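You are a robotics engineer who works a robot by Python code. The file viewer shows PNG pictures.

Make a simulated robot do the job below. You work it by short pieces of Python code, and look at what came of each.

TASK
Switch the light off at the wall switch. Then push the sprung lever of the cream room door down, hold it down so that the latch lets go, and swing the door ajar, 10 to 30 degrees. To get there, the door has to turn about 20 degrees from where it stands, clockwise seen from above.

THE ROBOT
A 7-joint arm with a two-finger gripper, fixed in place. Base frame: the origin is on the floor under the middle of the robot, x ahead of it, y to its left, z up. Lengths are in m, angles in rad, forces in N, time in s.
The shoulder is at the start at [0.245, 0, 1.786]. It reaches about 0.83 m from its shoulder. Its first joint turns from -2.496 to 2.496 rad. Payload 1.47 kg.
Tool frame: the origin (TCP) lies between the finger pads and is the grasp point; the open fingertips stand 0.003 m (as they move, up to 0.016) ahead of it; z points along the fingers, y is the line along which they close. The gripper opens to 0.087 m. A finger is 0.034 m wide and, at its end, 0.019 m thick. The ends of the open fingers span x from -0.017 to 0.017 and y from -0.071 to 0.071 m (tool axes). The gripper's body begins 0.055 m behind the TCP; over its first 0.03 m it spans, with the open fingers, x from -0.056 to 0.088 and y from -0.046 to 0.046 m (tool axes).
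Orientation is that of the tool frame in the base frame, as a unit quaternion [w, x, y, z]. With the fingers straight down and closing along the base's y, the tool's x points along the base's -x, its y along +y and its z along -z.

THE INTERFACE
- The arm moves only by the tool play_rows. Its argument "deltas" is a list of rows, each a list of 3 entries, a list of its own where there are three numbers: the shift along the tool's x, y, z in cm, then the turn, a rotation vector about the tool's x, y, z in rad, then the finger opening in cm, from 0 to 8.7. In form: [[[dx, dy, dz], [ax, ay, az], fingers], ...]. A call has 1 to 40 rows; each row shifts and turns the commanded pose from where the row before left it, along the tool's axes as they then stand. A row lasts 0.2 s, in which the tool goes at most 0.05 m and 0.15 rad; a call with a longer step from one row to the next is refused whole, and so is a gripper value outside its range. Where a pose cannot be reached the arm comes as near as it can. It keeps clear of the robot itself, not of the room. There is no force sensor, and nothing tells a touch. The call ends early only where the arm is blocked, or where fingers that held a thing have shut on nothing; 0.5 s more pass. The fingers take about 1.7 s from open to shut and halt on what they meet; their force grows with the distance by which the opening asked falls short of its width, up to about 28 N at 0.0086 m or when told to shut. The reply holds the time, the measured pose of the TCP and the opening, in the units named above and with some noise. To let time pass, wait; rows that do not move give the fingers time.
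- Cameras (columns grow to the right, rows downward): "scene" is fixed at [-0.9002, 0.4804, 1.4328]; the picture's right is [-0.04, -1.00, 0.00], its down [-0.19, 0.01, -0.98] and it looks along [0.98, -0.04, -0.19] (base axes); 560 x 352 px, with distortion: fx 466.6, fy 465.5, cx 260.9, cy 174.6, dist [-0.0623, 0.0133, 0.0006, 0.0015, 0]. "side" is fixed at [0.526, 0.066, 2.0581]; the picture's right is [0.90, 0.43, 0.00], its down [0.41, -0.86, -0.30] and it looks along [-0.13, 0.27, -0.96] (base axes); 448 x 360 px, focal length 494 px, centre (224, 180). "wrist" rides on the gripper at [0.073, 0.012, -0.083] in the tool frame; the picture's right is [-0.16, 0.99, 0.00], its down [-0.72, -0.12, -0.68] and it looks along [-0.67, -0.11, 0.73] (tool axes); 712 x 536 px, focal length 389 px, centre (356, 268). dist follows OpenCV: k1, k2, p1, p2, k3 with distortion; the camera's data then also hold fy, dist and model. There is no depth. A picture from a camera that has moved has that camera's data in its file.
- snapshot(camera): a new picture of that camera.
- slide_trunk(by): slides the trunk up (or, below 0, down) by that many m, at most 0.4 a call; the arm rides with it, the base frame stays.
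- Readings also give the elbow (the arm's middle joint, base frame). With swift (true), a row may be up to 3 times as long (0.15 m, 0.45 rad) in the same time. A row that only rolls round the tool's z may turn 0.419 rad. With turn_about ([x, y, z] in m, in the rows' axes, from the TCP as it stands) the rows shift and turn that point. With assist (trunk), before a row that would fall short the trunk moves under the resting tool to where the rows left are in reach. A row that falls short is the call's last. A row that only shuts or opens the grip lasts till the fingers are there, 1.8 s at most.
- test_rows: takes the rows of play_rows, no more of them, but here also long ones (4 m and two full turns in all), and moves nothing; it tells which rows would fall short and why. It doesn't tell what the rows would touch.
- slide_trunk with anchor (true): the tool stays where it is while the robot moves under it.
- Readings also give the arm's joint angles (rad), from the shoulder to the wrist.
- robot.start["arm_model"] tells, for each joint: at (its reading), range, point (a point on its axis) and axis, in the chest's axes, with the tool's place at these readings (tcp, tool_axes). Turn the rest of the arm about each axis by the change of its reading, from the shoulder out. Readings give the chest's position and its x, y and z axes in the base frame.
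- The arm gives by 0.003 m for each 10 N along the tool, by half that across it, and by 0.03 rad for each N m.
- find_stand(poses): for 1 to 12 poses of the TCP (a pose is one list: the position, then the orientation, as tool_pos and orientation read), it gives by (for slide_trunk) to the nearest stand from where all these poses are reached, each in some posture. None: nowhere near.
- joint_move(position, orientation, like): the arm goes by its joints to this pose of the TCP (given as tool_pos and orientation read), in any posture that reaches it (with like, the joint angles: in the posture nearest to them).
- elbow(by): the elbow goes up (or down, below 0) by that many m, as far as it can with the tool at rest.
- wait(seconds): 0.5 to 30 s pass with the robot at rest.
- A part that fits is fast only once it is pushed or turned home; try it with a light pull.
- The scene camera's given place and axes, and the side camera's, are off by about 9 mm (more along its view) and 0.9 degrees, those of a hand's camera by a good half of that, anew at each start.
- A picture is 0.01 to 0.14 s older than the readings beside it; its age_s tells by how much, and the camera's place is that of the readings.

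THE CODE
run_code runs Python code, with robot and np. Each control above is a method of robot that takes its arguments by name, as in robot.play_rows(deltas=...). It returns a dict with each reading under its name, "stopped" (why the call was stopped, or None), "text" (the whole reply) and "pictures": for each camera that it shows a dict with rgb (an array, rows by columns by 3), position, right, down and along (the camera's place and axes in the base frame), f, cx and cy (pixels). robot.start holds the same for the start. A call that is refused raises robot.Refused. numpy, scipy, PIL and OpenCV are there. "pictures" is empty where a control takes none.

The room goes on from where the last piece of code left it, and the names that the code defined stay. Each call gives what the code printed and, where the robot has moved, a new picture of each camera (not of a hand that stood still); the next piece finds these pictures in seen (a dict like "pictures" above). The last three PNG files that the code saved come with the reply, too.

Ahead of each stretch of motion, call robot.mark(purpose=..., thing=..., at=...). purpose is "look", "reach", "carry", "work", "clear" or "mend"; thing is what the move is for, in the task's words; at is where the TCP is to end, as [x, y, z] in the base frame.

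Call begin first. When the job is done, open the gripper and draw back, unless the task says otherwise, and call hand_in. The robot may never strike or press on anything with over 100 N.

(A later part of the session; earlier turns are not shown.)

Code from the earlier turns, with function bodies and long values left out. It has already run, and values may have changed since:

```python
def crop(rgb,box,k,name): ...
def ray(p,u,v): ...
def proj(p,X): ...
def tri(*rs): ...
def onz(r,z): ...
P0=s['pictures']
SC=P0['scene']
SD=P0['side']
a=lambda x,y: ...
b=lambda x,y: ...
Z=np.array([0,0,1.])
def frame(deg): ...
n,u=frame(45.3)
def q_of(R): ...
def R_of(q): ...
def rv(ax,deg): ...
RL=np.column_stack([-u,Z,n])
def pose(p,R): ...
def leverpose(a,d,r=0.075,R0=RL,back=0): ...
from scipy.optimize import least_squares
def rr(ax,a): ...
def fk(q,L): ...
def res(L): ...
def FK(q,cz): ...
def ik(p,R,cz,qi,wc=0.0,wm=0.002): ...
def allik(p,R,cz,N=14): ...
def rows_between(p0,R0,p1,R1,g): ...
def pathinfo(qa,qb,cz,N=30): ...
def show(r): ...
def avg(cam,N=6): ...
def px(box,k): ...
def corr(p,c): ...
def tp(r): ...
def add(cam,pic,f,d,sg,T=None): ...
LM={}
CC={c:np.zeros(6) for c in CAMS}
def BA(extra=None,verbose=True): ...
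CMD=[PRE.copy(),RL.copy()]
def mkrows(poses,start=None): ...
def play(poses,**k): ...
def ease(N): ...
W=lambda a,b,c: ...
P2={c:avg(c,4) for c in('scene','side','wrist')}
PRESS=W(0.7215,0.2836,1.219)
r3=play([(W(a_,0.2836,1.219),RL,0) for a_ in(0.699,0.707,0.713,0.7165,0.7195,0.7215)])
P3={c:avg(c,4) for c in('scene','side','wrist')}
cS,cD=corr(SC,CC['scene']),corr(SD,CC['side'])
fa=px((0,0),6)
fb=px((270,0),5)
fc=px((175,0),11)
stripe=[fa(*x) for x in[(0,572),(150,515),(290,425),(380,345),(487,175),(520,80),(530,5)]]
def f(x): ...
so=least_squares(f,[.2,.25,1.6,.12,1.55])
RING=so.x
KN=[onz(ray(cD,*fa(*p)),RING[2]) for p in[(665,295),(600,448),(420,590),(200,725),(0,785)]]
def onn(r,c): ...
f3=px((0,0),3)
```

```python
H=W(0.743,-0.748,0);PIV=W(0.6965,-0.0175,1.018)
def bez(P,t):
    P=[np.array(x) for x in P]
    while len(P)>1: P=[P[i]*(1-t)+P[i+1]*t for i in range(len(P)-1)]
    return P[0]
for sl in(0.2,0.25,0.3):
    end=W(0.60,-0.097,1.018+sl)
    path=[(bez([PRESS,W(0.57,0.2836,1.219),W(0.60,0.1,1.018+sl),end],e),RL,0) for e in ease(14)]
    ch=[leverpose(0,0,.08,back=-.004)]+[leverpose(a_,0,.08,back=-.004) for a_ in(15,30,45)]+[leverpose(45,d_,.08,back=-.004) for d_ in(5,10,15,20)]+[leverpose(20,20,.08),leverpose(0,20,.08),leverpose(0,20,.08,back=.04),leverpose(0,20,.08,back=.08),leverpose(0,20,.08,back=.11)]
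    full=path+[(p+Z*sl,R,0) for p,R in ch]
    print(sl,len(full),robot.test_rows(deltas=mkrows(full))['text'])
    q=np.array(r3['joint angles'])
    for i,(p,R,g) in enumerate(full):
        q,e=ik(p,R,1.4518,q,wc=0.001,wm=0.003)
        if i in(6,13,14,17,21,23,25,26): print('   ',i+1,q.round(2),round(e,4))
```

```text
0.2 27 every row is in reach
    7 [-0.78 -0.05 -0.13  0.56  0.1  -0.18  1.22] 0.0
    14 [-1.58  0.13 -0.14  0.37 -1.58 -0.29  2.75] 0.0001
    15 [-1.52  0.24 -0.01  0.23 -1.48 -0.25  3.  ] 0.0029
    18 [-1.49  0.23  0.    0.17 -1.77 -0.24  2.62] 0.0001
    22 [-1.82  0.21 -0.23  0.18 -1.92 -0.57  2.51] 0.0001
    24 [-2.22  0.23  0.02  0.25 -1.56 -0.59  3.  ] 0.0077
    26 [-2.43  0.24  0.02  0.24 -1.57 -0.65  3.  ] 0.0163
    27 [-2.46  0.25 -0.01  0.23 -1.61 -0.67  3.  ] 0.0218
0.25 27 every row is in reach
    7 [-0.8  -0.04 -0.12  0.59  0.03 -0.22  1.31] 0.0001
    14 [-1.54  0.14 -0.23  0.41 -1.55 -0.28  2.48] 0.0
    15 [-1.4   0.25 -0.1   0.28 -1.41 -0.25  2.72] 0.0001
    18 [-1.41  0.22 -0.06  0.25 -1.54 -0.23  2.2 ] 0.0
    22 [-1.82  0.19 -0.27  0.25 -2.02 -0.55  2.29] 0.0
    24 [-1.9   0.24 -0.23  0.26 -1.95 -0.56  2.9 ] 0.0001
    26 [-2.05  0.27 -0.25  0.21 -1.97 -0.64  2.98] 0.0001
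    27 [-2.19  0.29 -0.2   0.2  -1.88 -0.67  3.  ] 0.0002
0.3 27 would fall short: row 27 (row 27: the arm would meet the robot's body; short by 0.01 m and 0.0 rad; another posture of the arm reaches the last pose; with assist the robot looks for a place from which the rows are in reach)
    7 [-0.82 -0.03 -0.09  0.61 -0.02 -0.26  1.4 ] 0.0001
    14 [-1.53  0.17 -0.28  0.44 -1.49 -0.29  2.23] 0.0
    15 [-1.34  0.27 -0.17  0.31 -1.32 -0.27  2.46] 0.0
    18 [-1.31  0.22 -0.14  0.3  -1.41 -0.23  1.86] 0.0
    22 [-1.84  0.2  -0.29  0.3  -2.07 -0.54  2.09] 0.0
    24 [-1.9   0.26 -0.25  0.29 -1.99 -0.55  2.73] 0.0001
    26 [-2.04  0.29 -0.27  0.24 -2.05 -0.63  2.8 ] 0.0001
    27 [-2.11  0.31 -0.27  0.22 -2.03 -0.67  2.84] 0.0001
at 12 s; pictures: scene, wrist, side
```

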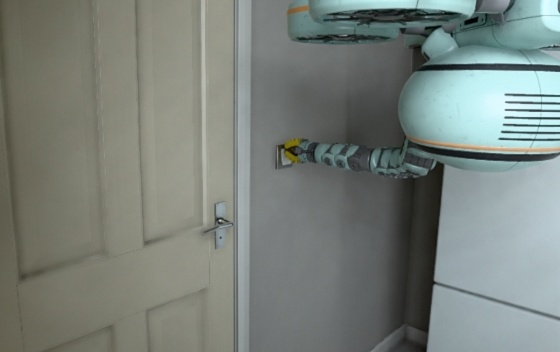

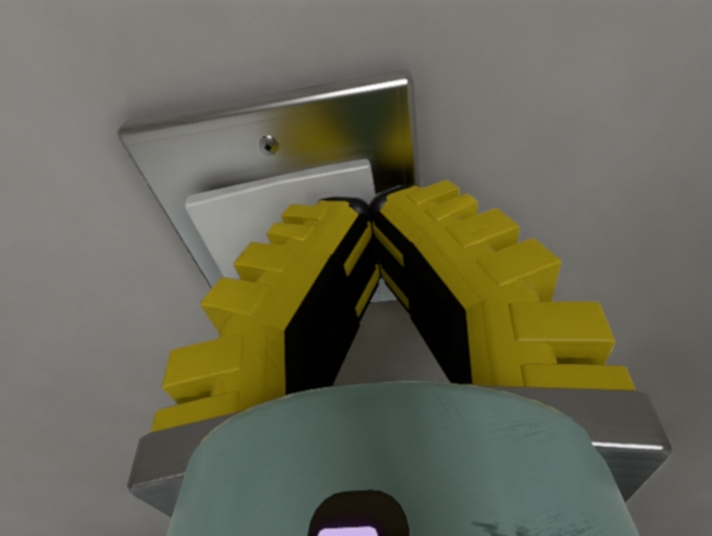

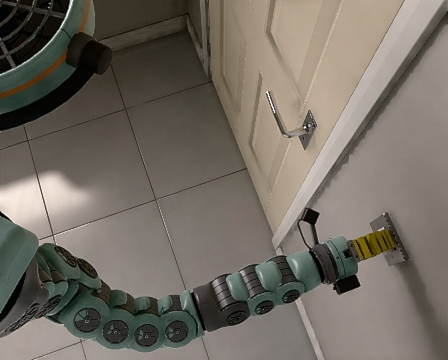

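```python
sl=0.24
end=W(0.605,-0.097,1.018+sl)
ctrl=[PRESS,W(0.58,0.2836,1.219),W(0.605,0.12,1.018+sl),end]
ts=np.linspace(0,1,400);cur=np.array([bez(ctrl,t) for t in ts]);sl_=np.r_[0,np.cumsum(np.linalg.norm(np.diff(cur,axis=0),axis=1))]
N=16
path=[(bez(ctrl,np.interp(e*sl_[-1],sl_,ts)),RL,float(np.clip((i-3)/7,0,1)*6.0)) for i,e in enumerate(ease(N))]
tt=robot.test_rows(deltas=mkrows(path+[(p+Z*sl,R,6) for p,R in ch[:-1]]))['text'];print(tt,sl_[-1])
if tt.startswith('every'):
    robot.mark(purpose='reach',thing='door lever',at=(end-Z*sl).tolist())
    r4=play(path)
    if r4['stopped'] is None:
        r4=robot.slide_trunk(by=-sl);show(r4);CMD[0]=CMD[0]-Z*sl;print(CMD[0])
        P4={c:avg(c,4) for c in('scene','side','wrist')}
        crop(P4['side']['rgb'],(170,70,330,190),8,'b.png')
        crop(P4['scene']['rgb'],(190,135,310,275),8,'c.png')
        crop(P4['wrist']['rgb'],(180,0,530,300),4,'a.png')
```

```text
every row is in reach 0.44777870806892434
time_s: 16.1
tool_pos: [0.3566, 0.4976, 1.2589]
orientation: [0.268, 0.267, 0.655, 0.654]
gripper_width: 0.0614
joint angles: [-1.613, 0.143, -0.127, 0.403, -1.422, -0.302, 2.529]
elbow: [0.1962, 0.1988, 1.1924]
joints allow a turn about the tool's z of: [0.349, -5.934]
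trunk travel left (down, up): [-0.826, 0.414]
chest position: [-0.0005, 0.0001, 1.4523]
chest axes: [[1.0, 0.0, 0.0], [0.0, 1.0, 0.0], [0.0, 0.0, 1.0]]
stopped None err [-0.     -0.0007  0.0009] [ 0.0008  0.0042 -0.0018] n,u 0.6045243692214267 -0.09653811173539761
time_s: 19.5
tool_pos: [0.3561, 0.4982, 1.0195]
orientation: [0.268, 0.267, 0.655, 0.654]
gripper_width: 0.0614
joint angles: [-1.613, 0.143, -0.127, 0.405, -1.419, -0.304, 2.52]
elbow: [0.195, 0.2029, 0.9534]
trunk travel left (down, up): [-0.586, 0.654]
chest position: [0.0009, 0.0005, 1.2103]
chest axes: [[1.0, 0.0, 0.0], [0.0, 1.0, 0.0], [0.0, 0.0, 1.0]]
[0.3566 0.4983 1.018 ]
at 20 s; pictures: scene, wrist, side, b.png, c.png, a.png
```

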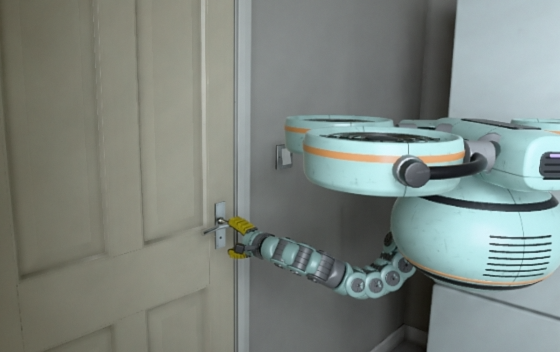

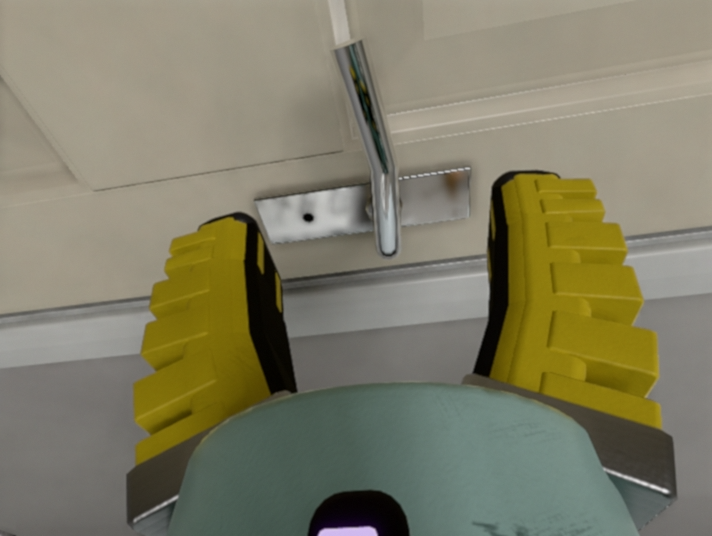

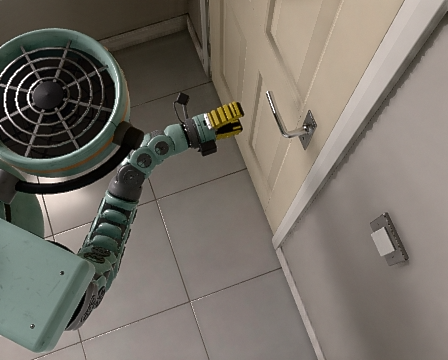

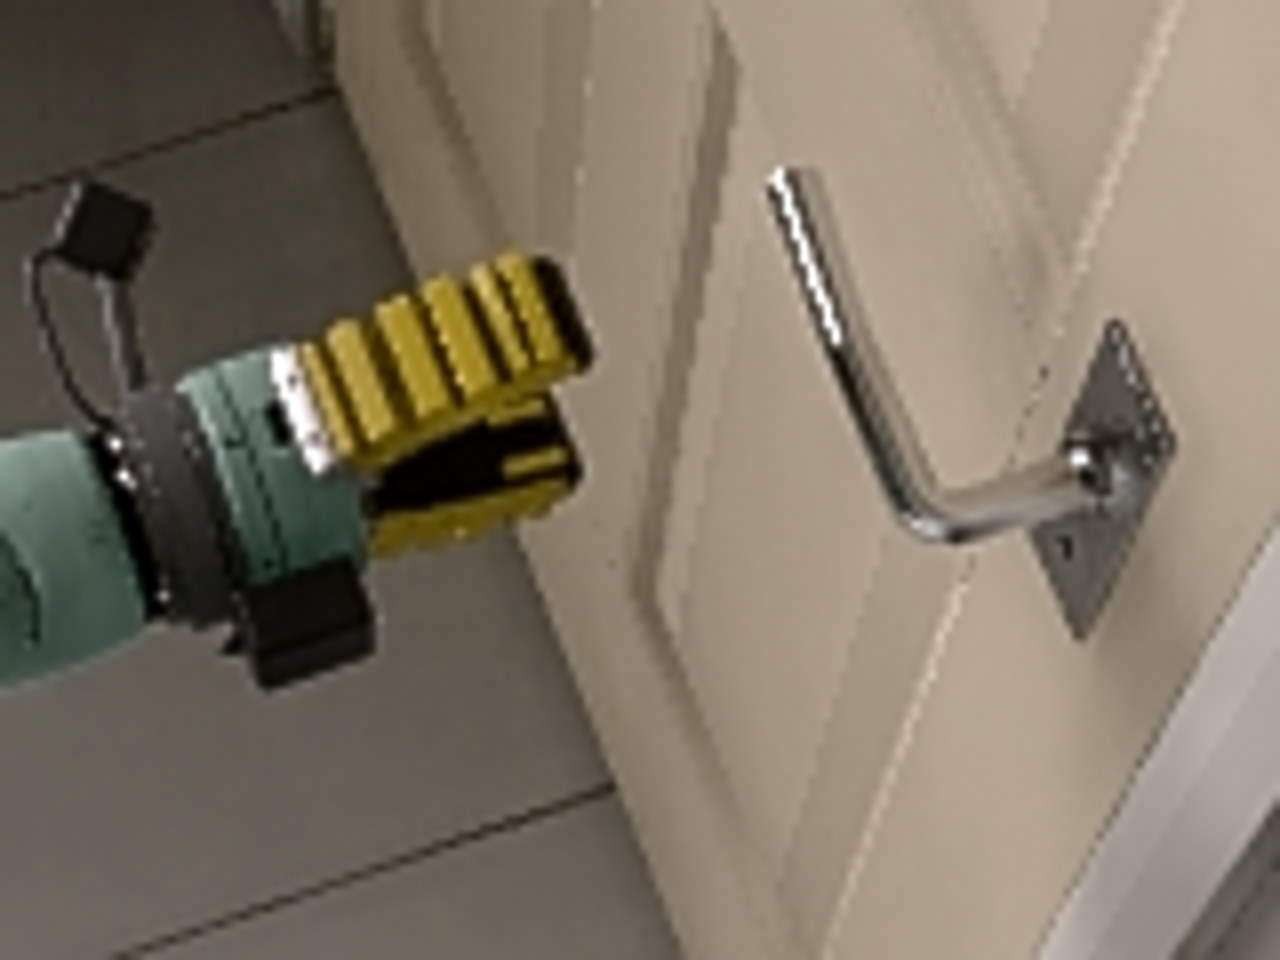

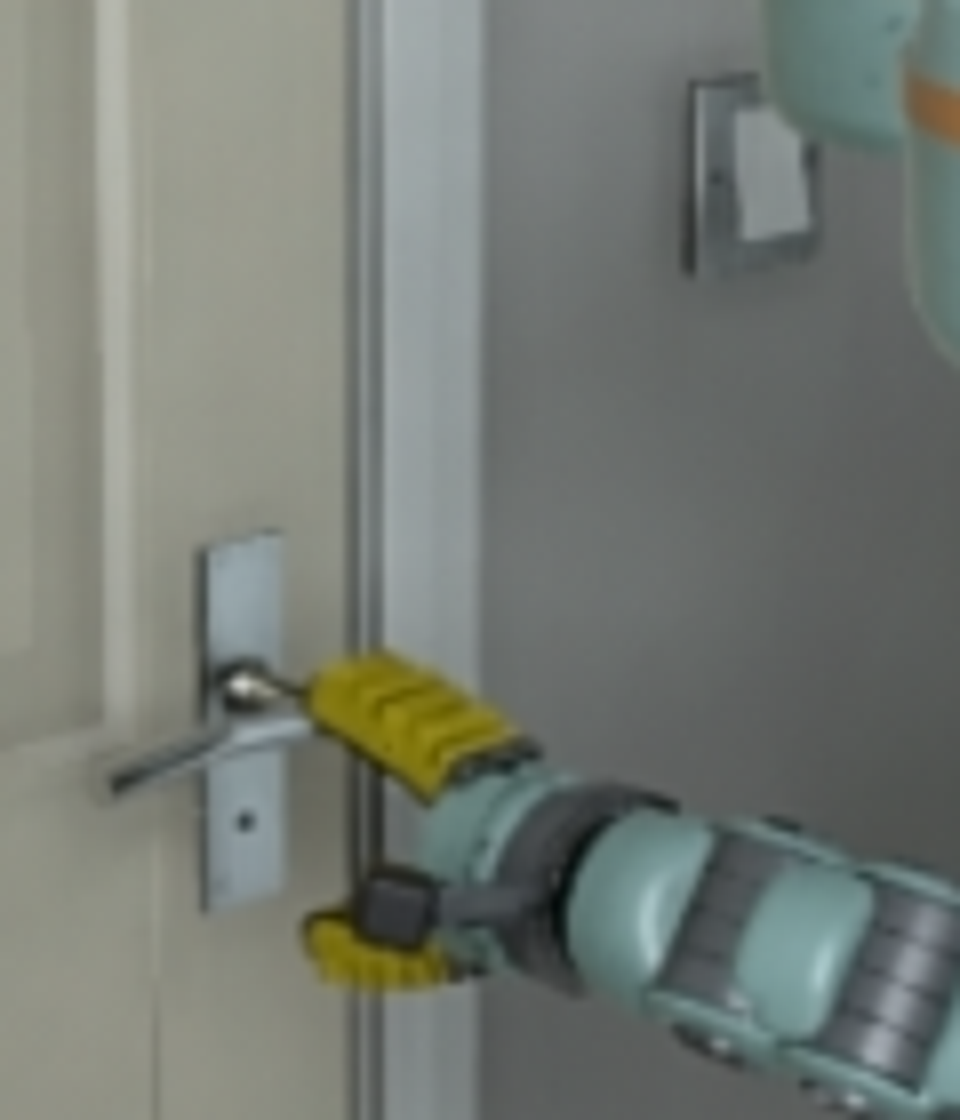

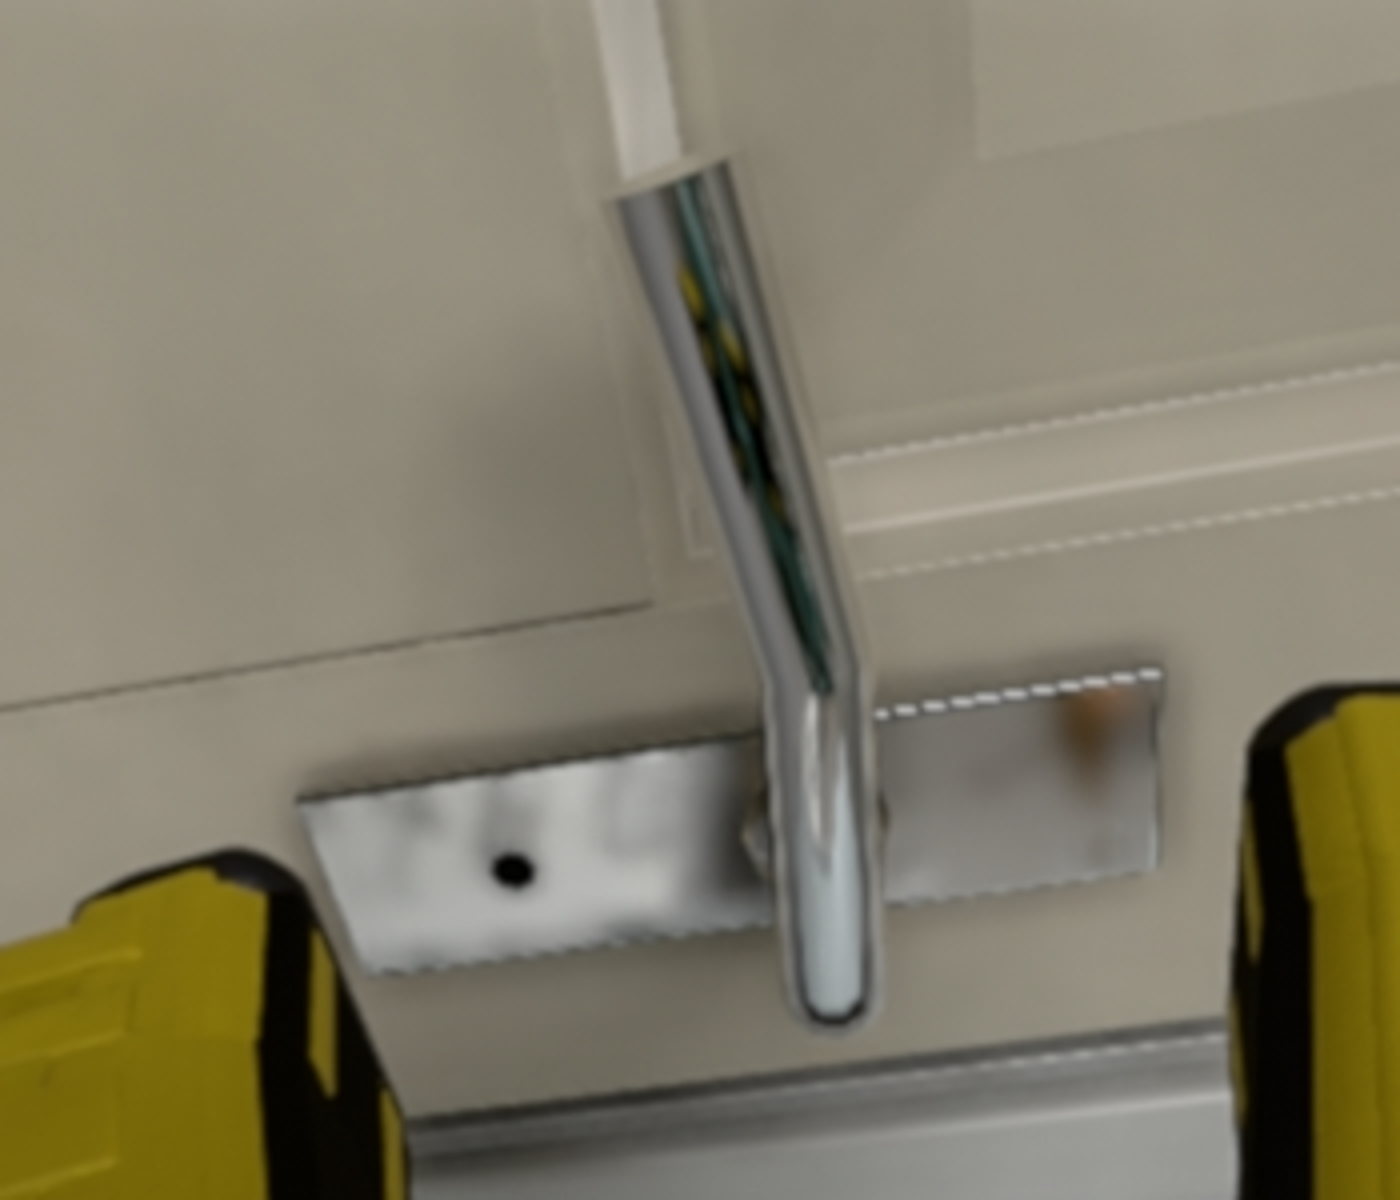

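```python
T4=tp(r4)
add('wrist',P4['wrist'],px((180,0),4),{'plate TL':(1163,673),'plate TR':(1160,870),'plate BR':(370,978),'key':(513,870),'plate BL':(299,802)},1.2)
add('wrist',P4['wrist'],px((180,0),4),{'lever tip':(670,170),'kink':(817,675),'lever bend':(834,995)},2)
add('scene',SC,px((190,135),8),{'plate BL':(205,912),'kink':(235,735)},0.7)
add('side',SD,px((170,70),8),{'t_cam':(103,230)},0.8,T4)
add('scene',SC,px((190,135),8),{'t_cam':(397,908)},0.8,T4)
BA(lambda C,L:[[((L['kink']-(L['lever tip']+L['lever bend'])/2)@n)/.001]])
cW=corr(P4['wrist'],CC['wrist']);fw=px((180,0),4)
for p in[(605,200),(738,155),(762,680),(874,670),(742,835),(888,815)]:
    X=onn(ray(cW,*fw(*p)),LM['kink']@n if p[1]<800 else LM['key']@n-.003);print(p,X@n,X@u,X[2])
```

```text
rms 0.5166406268750372 []
scene [-0.0011 -0.0035  0.0068  0.0036  0.007  -0.0023]
side [-0.0046  0.0012 -0.0007 -0.0034  0.0103  0.0058]
wrist [-0.0036  0.0004 -0.0065 -0.0034 -0.007   0.0082]
key [0.5135 0.5444 0.9662] n,u 0.7482 -0.018 sd [0.0024 0.0014 0.0015]
kink [0.4382 0.5489 1.0258] n,u 0.6983 -0.0746 sd [0.0024 0.0013 0.0014]
lever bend [0.4765 0.5101 1.0215] n,u 0.6978 -0.0201 sd [0.0022 0.0014 0.0015]
lever tip [0.396  0.5919 1.0177] n,u 0.6993 -0.1349 sd [0.0022 0.0015 0.0013]
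plate BL [0.5148 0.5629 0.9274] n,u 0.7622 -0.03 sd [0.0129 0.0033 0.0049]
plate BR [0.5293 0.5312 0.9324] n,u 0.7499 0.0026 sd [0.002  0.0012 0.0016]
plate TL [0.5011 0.5595 1.0818] n,u 0.7501 -0.0374 sd [0.0021 0.0013 0.0013]
plate TR [0.5293 0.5312 1.0823] n,u 0.7499 0.0026 sd [0.002  0.0012 0.0014]
rBL [0.7044 0.339  1.1659] n,u 0.7364 0.2623 sd [0.0015 0.0011 0.0012]
rBR [0.7352 0.3081 1.1659] n,u 0.7362 0.3058 sd [0.0016 0.0012 0.0012]
rTL [0.6993 0.334  1.222 ] n,u 0.7293 0.2622 sd [0.0014 0.0011 0.0011]
rTR [0.7305 0.3032 1.2219] n,u 0.7294 0.306 sd [0.0015 0.0011 0.0011]
sBL [0.6936 0.3564 1.1526] n,u 0.7412 0.2424 sd [0.0013 0.0011 0.0013]
sBR [0.7531 0.2974 1.1525] n,u 0.7411 0.3261 sd [0.0015 0.0011 0.0013]
sTL [0.6935 0.3563 1.2356] n,u 0.7411 0.2423 sd [0.0013 0.0011 0.0011]
sTR [0.7531 0.2973 1.2358] n,u 0.741 0.3262 sd [0.0015 0.0011 0.0011]
scL [0.6989 0.3476 1.1944] n,u 0.7387 0.2522 sd [0.0014 0.0012 0.0012]
scR [0.743  0.3038 1.1944] n,u 0.7386 0.3145 sd [0.0016 0.0012 0.0012]
t_cam [ 0.0815  0.0126 -0.0978] n,u 0.0663 0.0491 sd [0.0015 0.0017 0.0016]
t_lo_p [ 0.015  -0.064   0.0029] n,u -0.0349 0.0556 sd [0.0015 0.0012 0.0009]
t_sh_m [-0.0154  0.0202  0.0145] n,u 0.0035 -0.0252 sd [0.0012 0.003  0.0018]
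t_sh_p [0.0151 0.0162 0.0153] n,u 0.0221 -0.0007 sd [0.0011 0.0013 0.0014]
t_up_m [-0.0151  0.0594  0.0036] n,u 0.0316 -0.0525 sd [0.0013 0.0036 0.0009]
t_up_p [0.0148 0.0642 0.0027] n,u 0.0561 -0.0347 sd [0.0012 0.0012 0.0009]
(605, 200) 0.6983334032643198 -0.13348305272695538 1.0104168501492874
(738, 155) 0.6983334032643198 -0.13529313125666712 1.0248009277120507
(762, 680) 0.6983334032643198 -0.0756451483210922 1.0188195213936144
(874, 670) 0.6983334032643198 -0.07467733930537707 1.033229170324121
(742, 835) 0.7451770373611539 -0.02072710271394802 1.0087046328449907
(888, 815) 0.7451770373611538 -0.020652234274694568 1.0343767176946281
at 20 s; pictures: none, as the robot has not moved
```

```python
PIV=W(0.7015,-0.0175,1.0217);H=W(0.745,-0.748,0);RG=rv(n,-7.8)@RL;RAD=0.0845
LP=lambda a,d,back=0:leverpose(a,d,RAD,RG,back)
G=LP(0,0)[0];p0=CMD[0].copy()
N=7
poses=[(p0+(G-p0)*e,rv(n,-7.8*e)@RL,6.0) for e in ease(N)]+[(G,RG,0)]
ch=[LP(a_,0) for a_ in(15,30,45)]+[LP(45,d_) for d_ in(5,10,15,19)]+[LP(20,19),LP(0,19),LP(0,19,.04),LP(0,19,.08)]
tt=robot.test_rows(deltas=mkrows(poses+[(p,R,0) for p,R in ch]))['text'];print(tt)
if tt.startswith('every'):
    robot.mark(purpose='reach',thing='door lever',at=G.tolist())
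    r5=play(poses)
    P5={c:avg(c,3) for c in('scene','side','wrist')}
    crop(P5['side']['rgb'],(210,70,330,170),9,'b.png')
    crop(P5['scene']['rgb'],(185,190,285,275),10,'c.png')
```

```text
every row is in reach
time_s: 23.0
tool_pos: [0.4258, 0.5728, 1.0211]
orientation: [0.315, 0.224, 0.671, 0.633]
gripper_width: 0.0068
joint angles: [-1.484, 0.258, -0.038, 0.258, -1.37, -0.257, 2.653]
elbow: [0.2519, 0.2655, 0.9854]
joints allow a turn about the tool's z of: [0.349, -6.283]
trunk travel left (down, up): [-0.586, 0.654]
chest position: [0.0007, 0.0006, 1.2094]
chest axes: [[1.0, 0.0, 0.0007], [0.0, 1.0, 0.0011], [-0.0007, -0.0011, 1.0]]
stopped None err [ 0.0049  0.0024 -0.0006] [ 0.001  -0.0037 -0.0034] n,u 0.7066514030911626 -0.10024606979473638
at 23 s; pictures: scene, wrist, side, b.png, c.png
```

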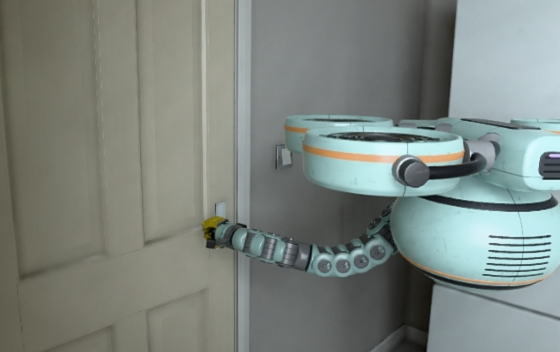

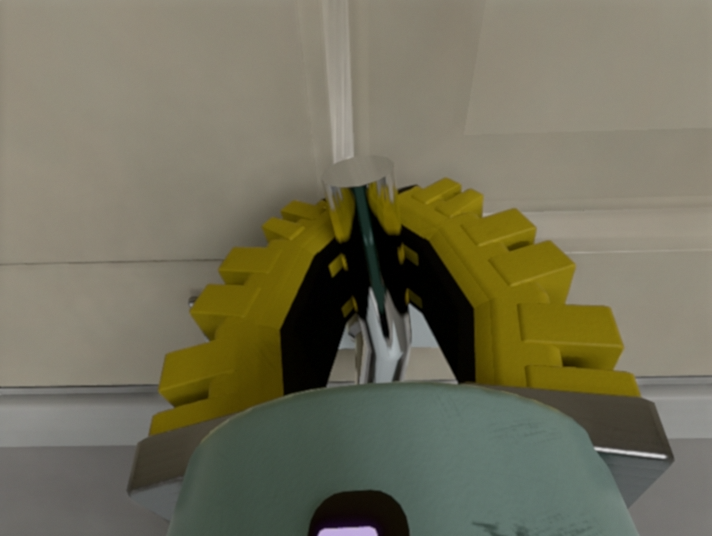

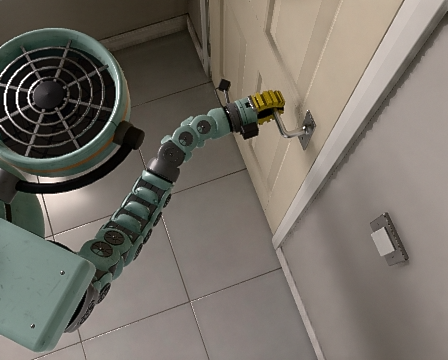

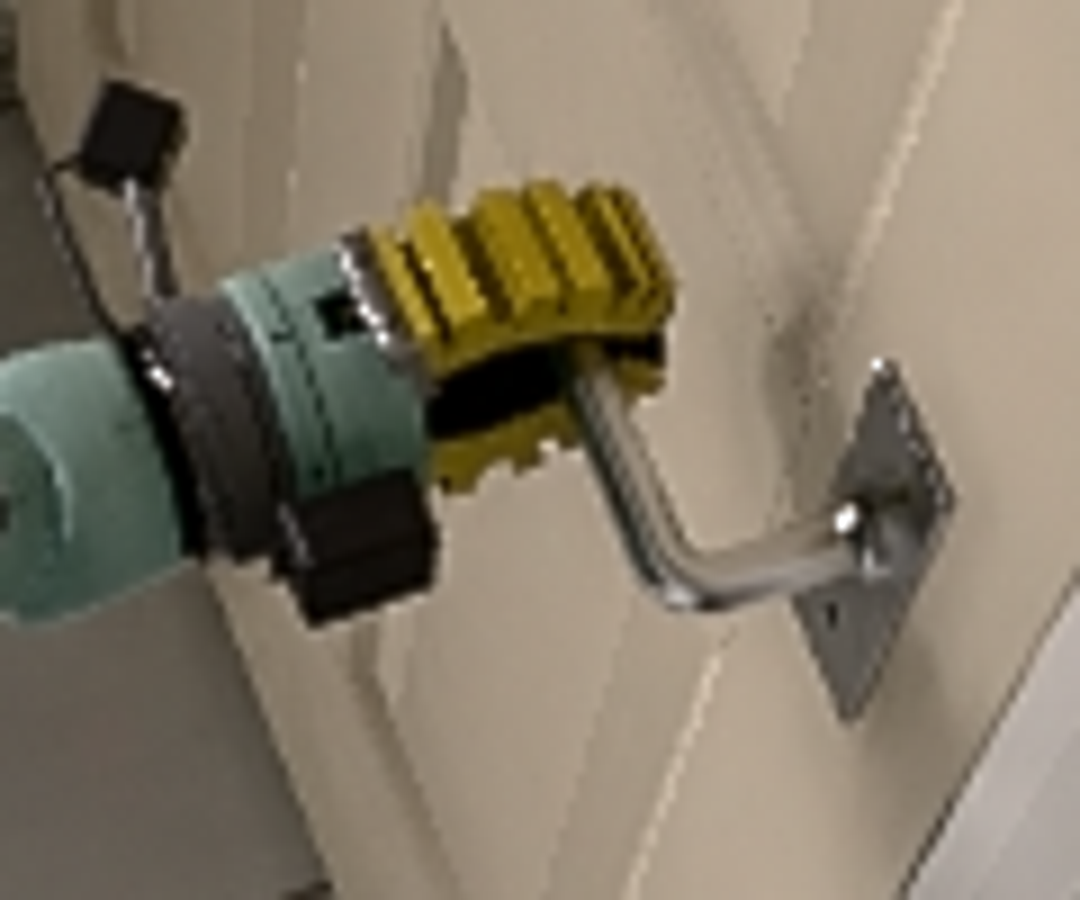

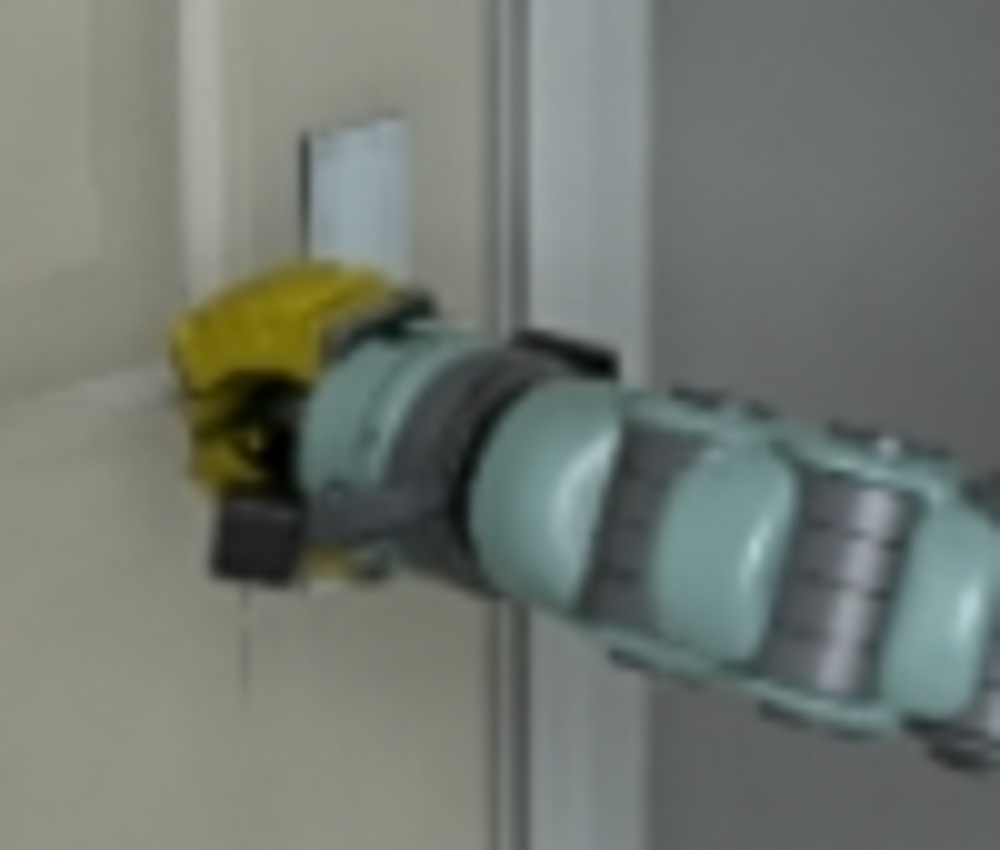

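```python
def state(r,d=0):
    p,R=tp(r);Rd=rv(Z,d);pl=H+Rd@(p-H)-PIV;Rl=Rd@R
    print('TCP angle',np.degrees(np.arctan2(-pl[2],-pl@u)).round(1),'rad',np.hypot(pl[2],pl@u).round(4),'dn',(pl@n).round(4),'roll',(np.degrees(np.arctan2(-Rl[2,0],-Rl[:,0]@u))-7.8).round(1),'err tool',CMD[1].T@(p-CMD[0]))
IN=0.005
N=8
poses=[(*LP(30*e,0,-IN*min(1,(i+1)/3)),0) for i,e in enumerate(ease(N))]
robot.mark(purpose='work',thing='door lever',at=poses[-1][0].tolist())
r6=play(poses);state(r6)
P6={c:avg(c,3) for c in('scene','side','wrist')}
crop(P6['side']['rgb'],(210,70,330,170),9,'b.png')
crop(P6['scene']['rgb'],(185,190,285,275),10,'c.png')
```

```text
time_s: 25.0
tool_pos: [0.4319, 0.567, 0.9822]
orientation: [0.466, 0.044, 0.704, 0.534]
gripper_width: 0.0
joint angles: [-1.534, 0.246, 0.016, 0.229, -1.459, -0.243, 2.367]
elbow: [0.2612, 0.2566, 0.9679]
joints allow a turn about the tool's z of: [0.524, -5.585]
trunk travel left (down, up): [-0.586, 0.654]
chest position: [0.0002, 0.0001, 1.2095]
chest axes: [[1.0, 0.0, 0.0001], [0.0, 1.0, 0.0004], [-0.0001, -0.0004, 1.0]]
stopped None err [-0.0006  0.001   0.0027] [-0.0039 -0.0027  0.0047] n,u 0.7068194738298433 -0.0918305037278102
TCP angle 28.0 rad 0.0842 dn 0.0053 roll 29.7 err tool [-0.0008  0.0029  0.0003]
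at 25 s; pictures: scene, wrist, side, b.png, c.png
```

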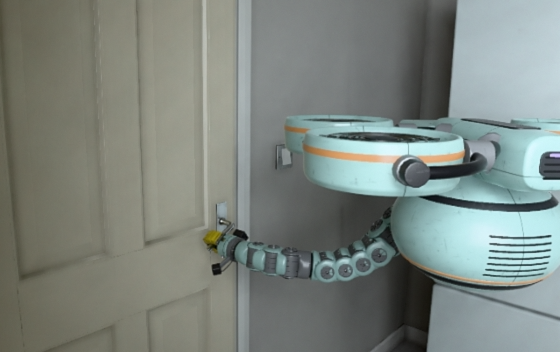

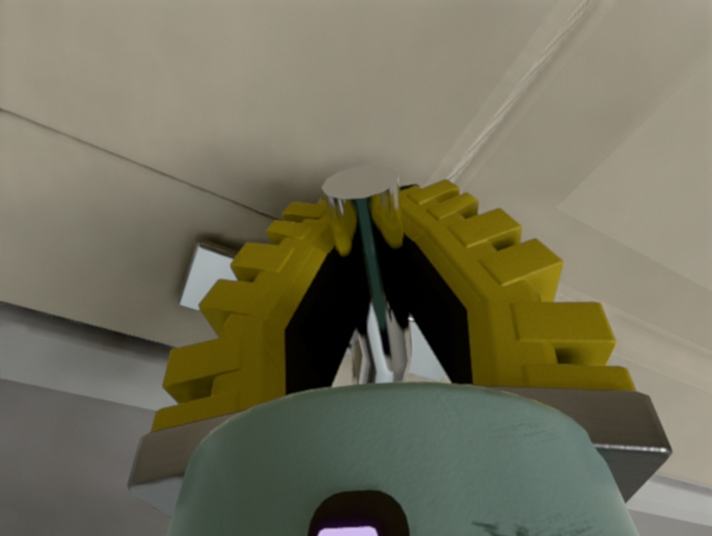

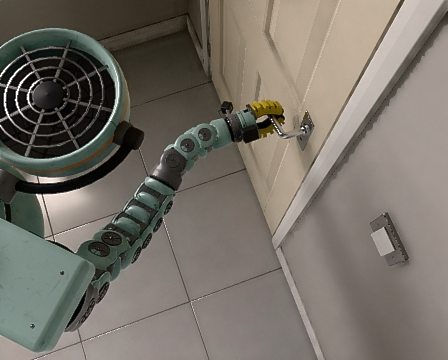

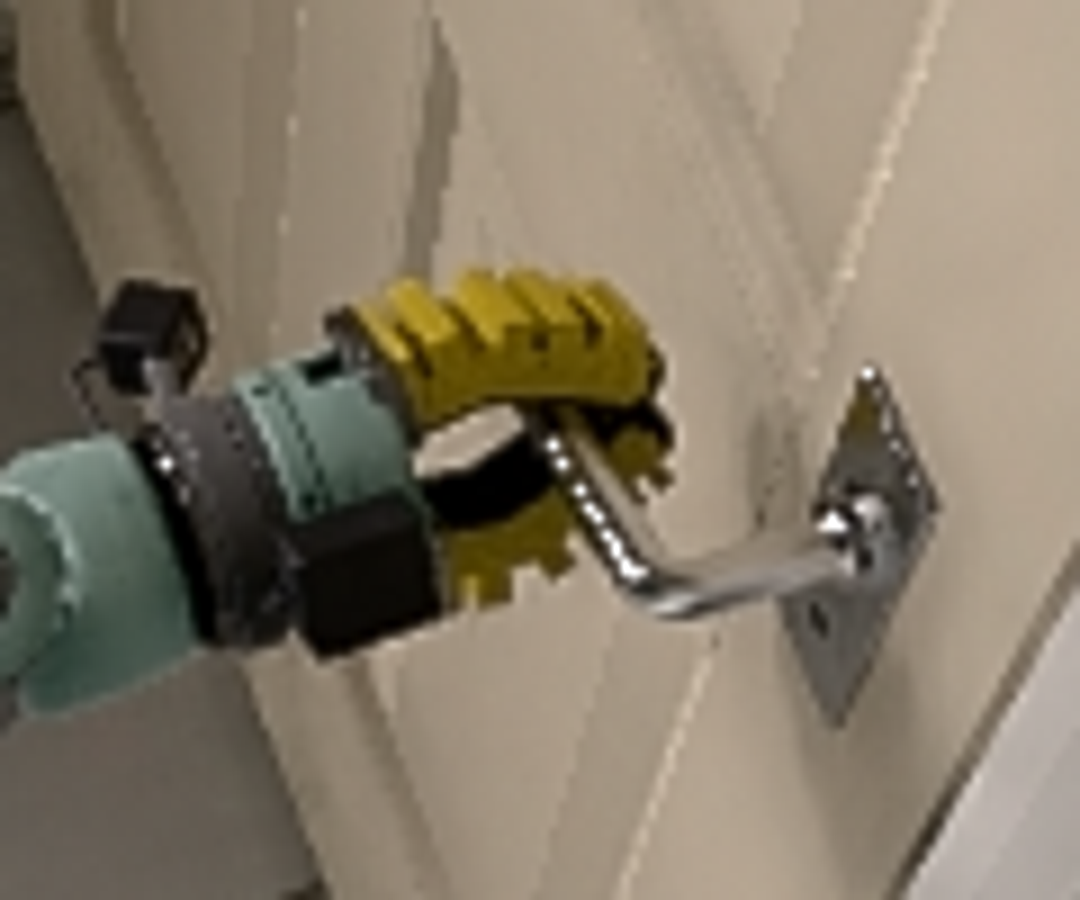

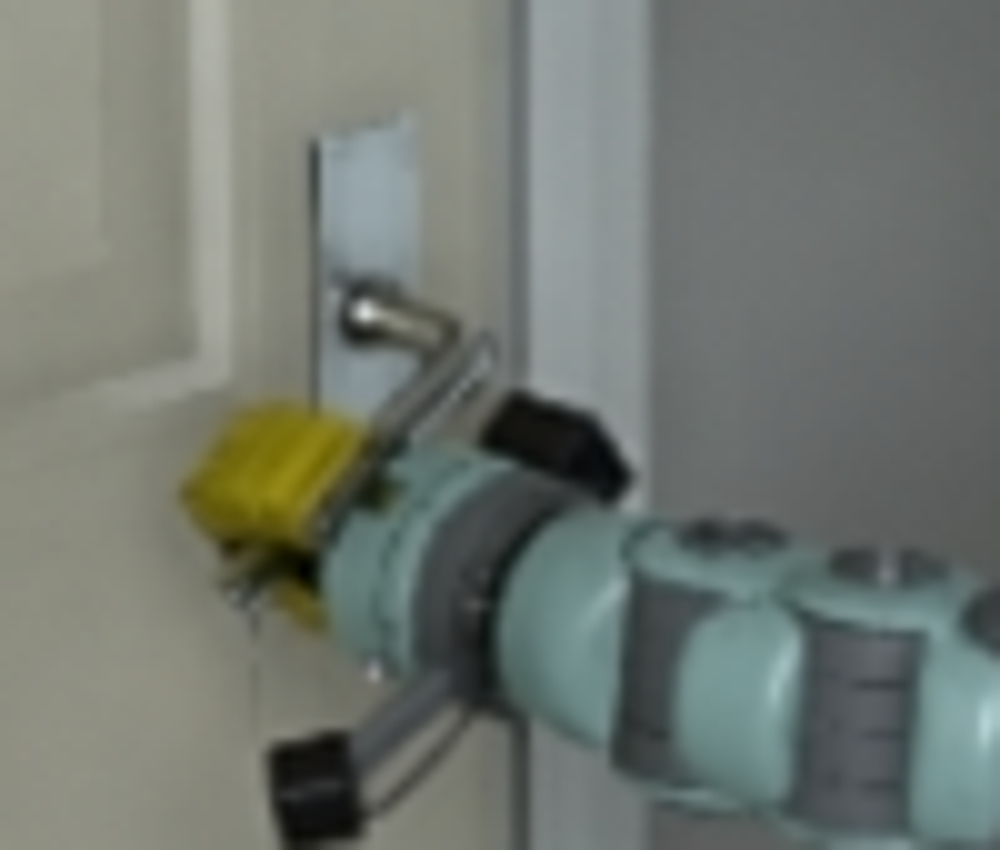

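```python
from scipy.ndimage import map_coordinates,gaussian_filter
def projN(p,X):
    d=X-p['position'];z=d@p['along'];x=d@p['right']/z;y=d@p['down']/z
    if 'dist' in p:
        k1,k2,p1,p2,k3=p['dist']; r=x*x+y*y; g=1+k1*r+k2*r*r
        x,y=x*g+2*p1*x*y+p2*(r+2*x*x),y*g+p1*(r+2*y*y)+2*p2*x*y
    return np.array([p['cy']+p.get('fy',p['f'])*y,p['cx']+p['f']*x])
def door_angle(cam,ref,img,degs,zr=(1.045,1.11)):
    c=corr(P0[cam],CC[cam])
    X=np.array([W(0.7505,a_,b_) for a_ in np.arange(-0.055,0.02,.001) for b_ in np.arange(*zr,.002)])
    g=lambda im:gaussian_filter(im[...,0].astype(float),0.6)
    A=map_coordinates(g(ref),projN(c,X),order=1);gi=g(img)
    sc=[np.corrcoef(A,map_coordinates(gi,projN(c,H+(X-H)@rv(Z,-d).T),order=1))[0,1] for d in degs]
    return degs[int(np.nanargmax(sc))].round(2),np.nanmax(sc).round(3)
for P in(P5,P6):
    print([door_angle(c,P4[c]['rgb'],P[c]['rgb'],np.arange(-.3,1.5,.02)) for c in('side','scene')])
```

```text
[(np.float64(0.16), np.float64(0.985)), (np.float64(0.08), np.float64(0.961))]
[(np.float64(0.46), np.float64(0.983)), (np.float64(0.42), np.float64(0.95))]
at 25 s; pictures: none, as the robot has not moved
```

```python
cD=corr(SD,CC['side'])
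kn=onz(ray(cD,144,133),RING[2]-0.2423);edge=H+rv(Z,-19)@(W(0.752,0.055,0)-H);print('knob',kn,'edge',edge,np.linalg.norm((kn-edge)[:2]))
D=18.6;N=20
poses=[(*LP(30+2*min(1,(i+1)/2),D*e,-IN),0) for i,e in enumerate(ease(N))]
tt=robot.test_rows(deltas=mkrows(poses+[(*LP(15,D,-IN),0),(*LP(0,D,-IN),0),(*LP(0,D,.04),0),(*LP(0,D,.08),0)]))['text'];print(tt)
if tt.startswith('every') and np.linalg.norm((kn-edge)[:2])>0.06:
    robot.mark(purpose='work',thing='cream room door',at=poses[-1][0].tolist())
    r7=play(poses);state(r7,D)
    P7={c:avg(c,3) for c in('scene','side','wrist')}
    print([door_angle(c,P4[c]['rgb'],P7[c]['rgb'],np.arange(0,25,.05)) for c in('side','scene')])
```

```text
knob [0.2915 0.2774 1.3484] edge [0.3544 0.3389 0.    ] 0.0879293846209903
every row is in reach
time_s: 25.8
tool_pos: [0.4317, 0.5683, 0.9832]
orientation: [0.467, 0.039, 0.704, 0.534]
gripper_width: 0.0
joint angles: [-1.538, 0.248, 0.019, 0.227, -1.461, -0.241, 2.363]
elbow: [0.262, 0.2583, 0.9704]
joints allow a turn about the tool's z of: [0.524, -5.585]
trunk travel left (down, up): [-0.586, 0.654]
chest position: [0.0003, 0.0002, 1.2095]
chest axes: [[1.0, 0.0, 0.0001], [0.0, 1.0, 0.0005], [-0.0001, -0.0005, 1.0]]
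stopped in row 1: the held thing left the tool; the commanded pose is now the measured one
stopped stopped in row 1: the held thing left the tool; the commanded pose is now the measured one err [0.1777 0.1185 0.0063] [-0.2125  0.2537  0.0321] n,u 0.7076028342053161 -0.09288707673623851
TCP angle 21.5 rad 0.105 dn 0.217 roll 31.7 err tool [0.016  0.0215 0.212 ]
[(np.float64(0.6), np.float64(0.97)), (np.float64(0.55), np.float64(0.937))]
at 26 s; pictures: scene, wrist, side
```

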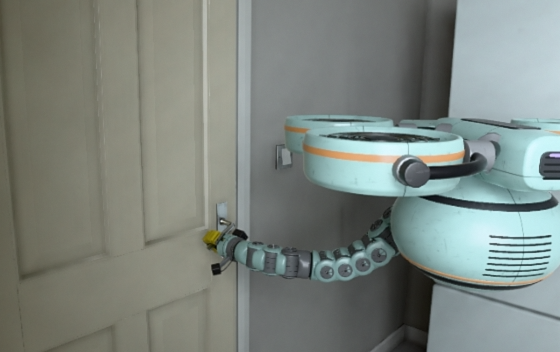

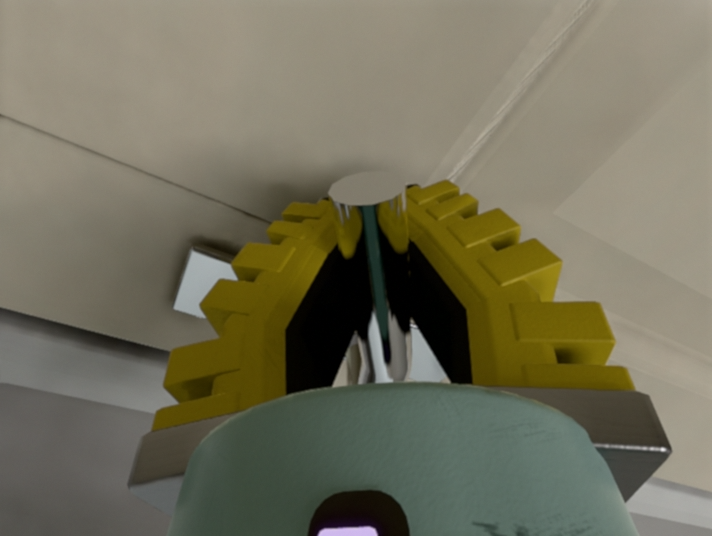

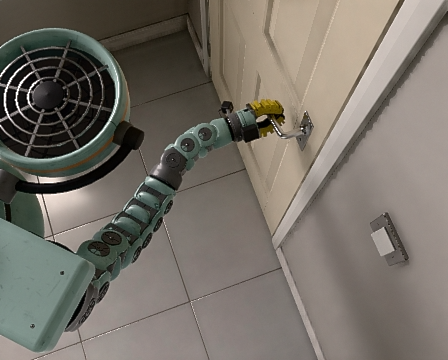

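```python
CMD[0],CMD[1]=tp(r7);state(r7)
poses=[(*LP(27.3+4*min(1,(i+1)/2),D*e,-IN),0) for i,e in enumerate(ease(N))]
tt=robot.test_rows(deltas=mkrows(poses+[(*LP(15,D,-IN),0),(*LP(0,D,-IN),0),(*LP(0,D,.04),0),(*LP(0,D,.08),0)]))['text'];print(tt)
if tt.startswith('every'):
    robot.mark(purpose='work',thing='cream room door',at=poses[-1][0].tolist())
    r8=play(poses);state(r8,D)
    P8={c:avg(c,3) for c in('scene','side','wrist')}
    print([door_angle(c,P4[c]['rgb'],P8[c]['rgb'],np.arange(0,25,.05)) for c in('side','scene')])
    crop(P8['side']['rgb'],(100,50,280,200),6,'b.png')
```

```text
TCP angle 27.1 rad 0.0846 dn 0.0061 roll 30.2 err tool [0. 0. 0.]
every row is in reach
time_s: 30.1
tool_pos: [0.2531, 0.4498, 0.9793]
orientation: [0.549, 0.149, 0.692, 0.445]
gripper_width: 0.0
joint angles: [-1.991, 0.209, -0.108, 0.265, -1.752, -0.543, 2.332]
elbow: [0.1139, 0.1992, 0.9556]
joints allow a turn about the tool's z of: [0.524, -5.585]
trunk travel left (down, up): [-0.586, 0.654]
chest position: [0.0002, 0.0003, 1.2095]
chest axes: [[1.0, 0.0, 0.0], [0.0, 1.0, 0.0008], [0.0, -0.0008, 1.0]]
stopped None err [-0.0006 -0.0005  0.0015] [-0.0007  0.0034  0.0049] n,u 0.4977468026294105 -0.13648359048691022
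TCP angle 30.5 rad 0.0836 dn 0.0042 roll 31.0 err tool [-0.0011  0.0011 -0.0008]
[(np.float64(16.75), np.float64(0.544)), (np.float64(23.7), np.float64(0.619))]
at 30 s; pictures: scene, wrist, side, b.png
```

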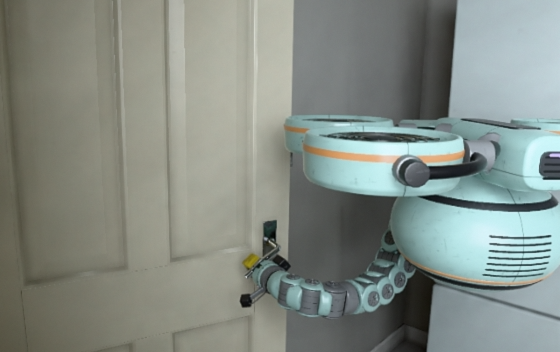

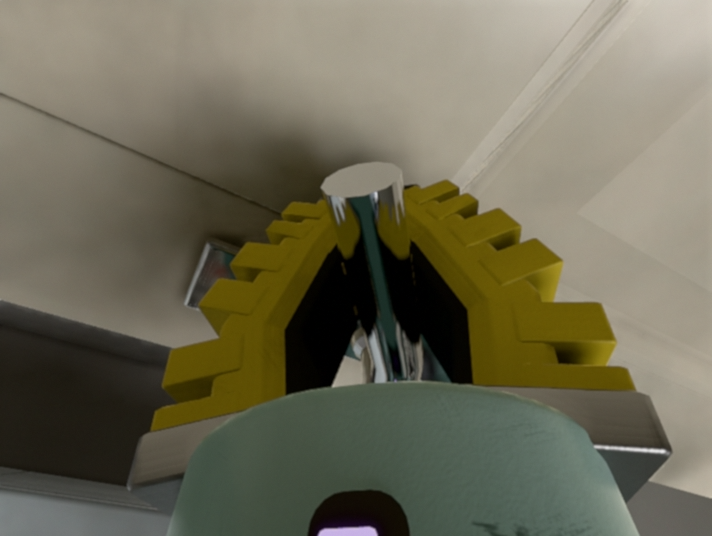

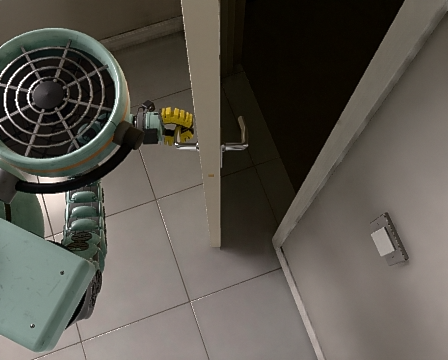

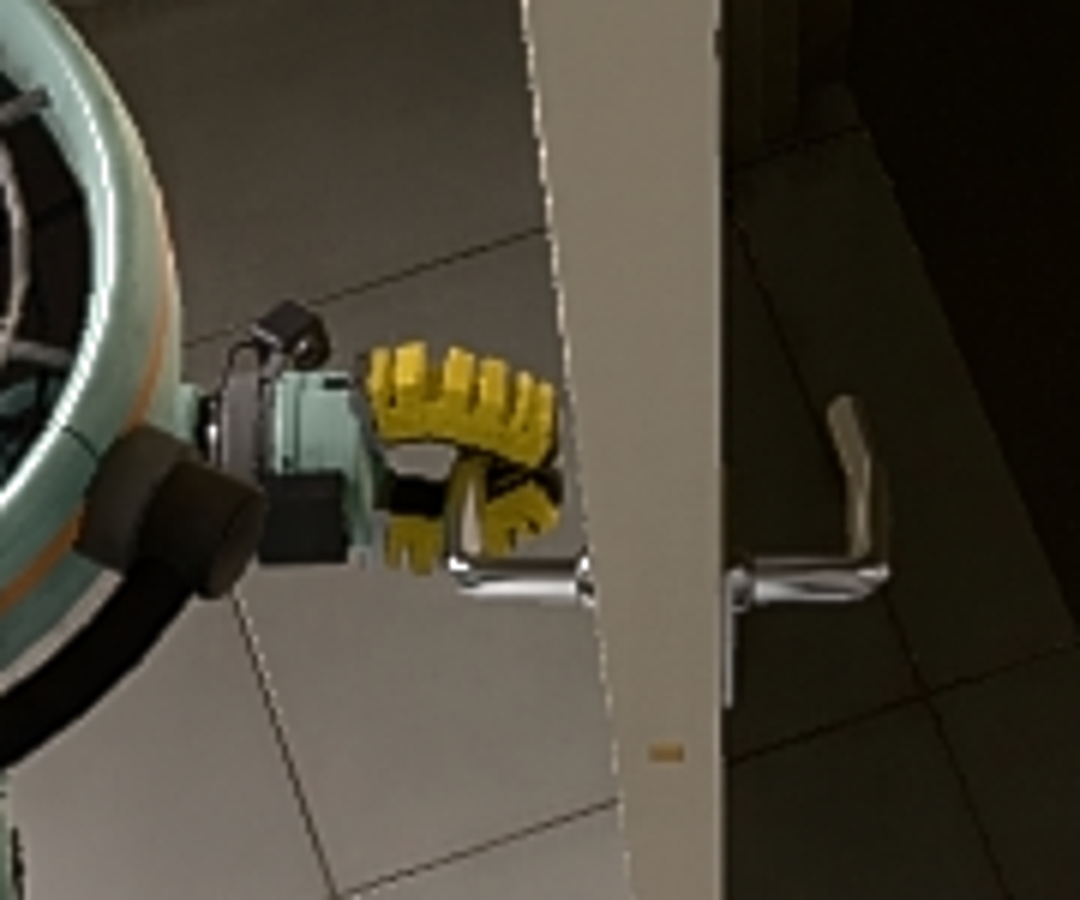

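```python
def dang(X): v=X-H;return np.degrees(np.arctan2(-(v@n),v@u))+np.degrees(0.007/0.8),np.hypot(v@n,v@u)
print('door by its foot',dang(onz(ray(cD,210.5,247),0.008)))
poses=[(*LP(31.3*(1-e),D,-IN),0) for e in ease(7)]
robot.mark(purpose='work',thing='door lever',at=poses[-1][0].tolist())
r9=play(poses);state(r9,D)
if r9['stopped'] is None:
    poses=[(*LP(0,D,-IN),6.5)]+[(*LP(0,D,-IN+0.095*e),min(8.7,6.5+0.6*(i+1))) for i,e in enumerate(ease(7))]
    tt=robot.test_rows(deltas=mkrows(poses))['text'];print(tt)
    if tt.startswith('every'):
        robot.mark(purpose='clear',thing='door lever',at=poses[-1][0].tolist())
        r10=play(poses)
        P10={c:avg(c,3) for c in('scene','side','wrist')}
        crop(P10['side']['rgb'],(100,70,420,280),4,'b.png')
        crop(P10['scene']['rgb'],(220,190,440,345),5,'c.png')
```

```text
door by its foot (np.float64(19.319556984316197), np.float64(0.7896124439238009))
time_s: 31.8
tool_pos: [0.2483, 0.4593, 1.0193]
orientation: [0.411, 0.331, 0.627, 0.573]
gripper_width: 0.0
joint angles: [-2.018, 0.237, -0.093, 0.279, -1.726, -0.546, 2.738]
elbow: [0.1045, 0.2132, 0.978]
joints allow a turn about the tool's z of: [0.175, -5.934]
trunk travel left (down, up): [-0.586, 0.654]
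chest position: [0.0006, 0.0, 1.2117]
chest axes: [[1.0, 0.0, 0.0], [0.0, 1.0, 0.0], [0.0, 0.0, 1.0]]
stopped None err [ 0.0001 -0.002  -0.0024] [ 0.0058 -0.0024 -0.0004] n,u 0.5011231030577136 -0.1465776776382004
TCP angle 1.7 rad 0.0827 dn 0.0042 roll 0.0 err tool [-0.0015 -0.0026 -0.0008]
every row is in reach
time_s: 34.9
tool_pos: [0.1636, 0.4173, 1.0209]
orientation: [0.41, 0.33, 0.626, 0.575]
gripper_width: 0.0875
joint angles: [-2.185, 0.26, -0.141, 0.241, -1.833, -0.625, 2.805]
elbow: [0.05, 0.1808, 0.9863]
joints allow a turn about the tool's z of: [0.175, -5.934]
trunk travel left (down, up): [-0.586, 0.654]
chest position: [0.0005, 0.0, 1.2118]
chest axes: [[1.0, 0.0, -0.0001], [0.0, 1.0, 0.0], [0.0001, 0.0, 1.0]]
stopped None err [ 0.0003 -0.0013 -0.0008] [0.002  0.0005 0.0018] n,u 0.41169199382699817 -0.1772398155572017
at 35 s; pictures: scene, wrist, side, b.png, c.png
```

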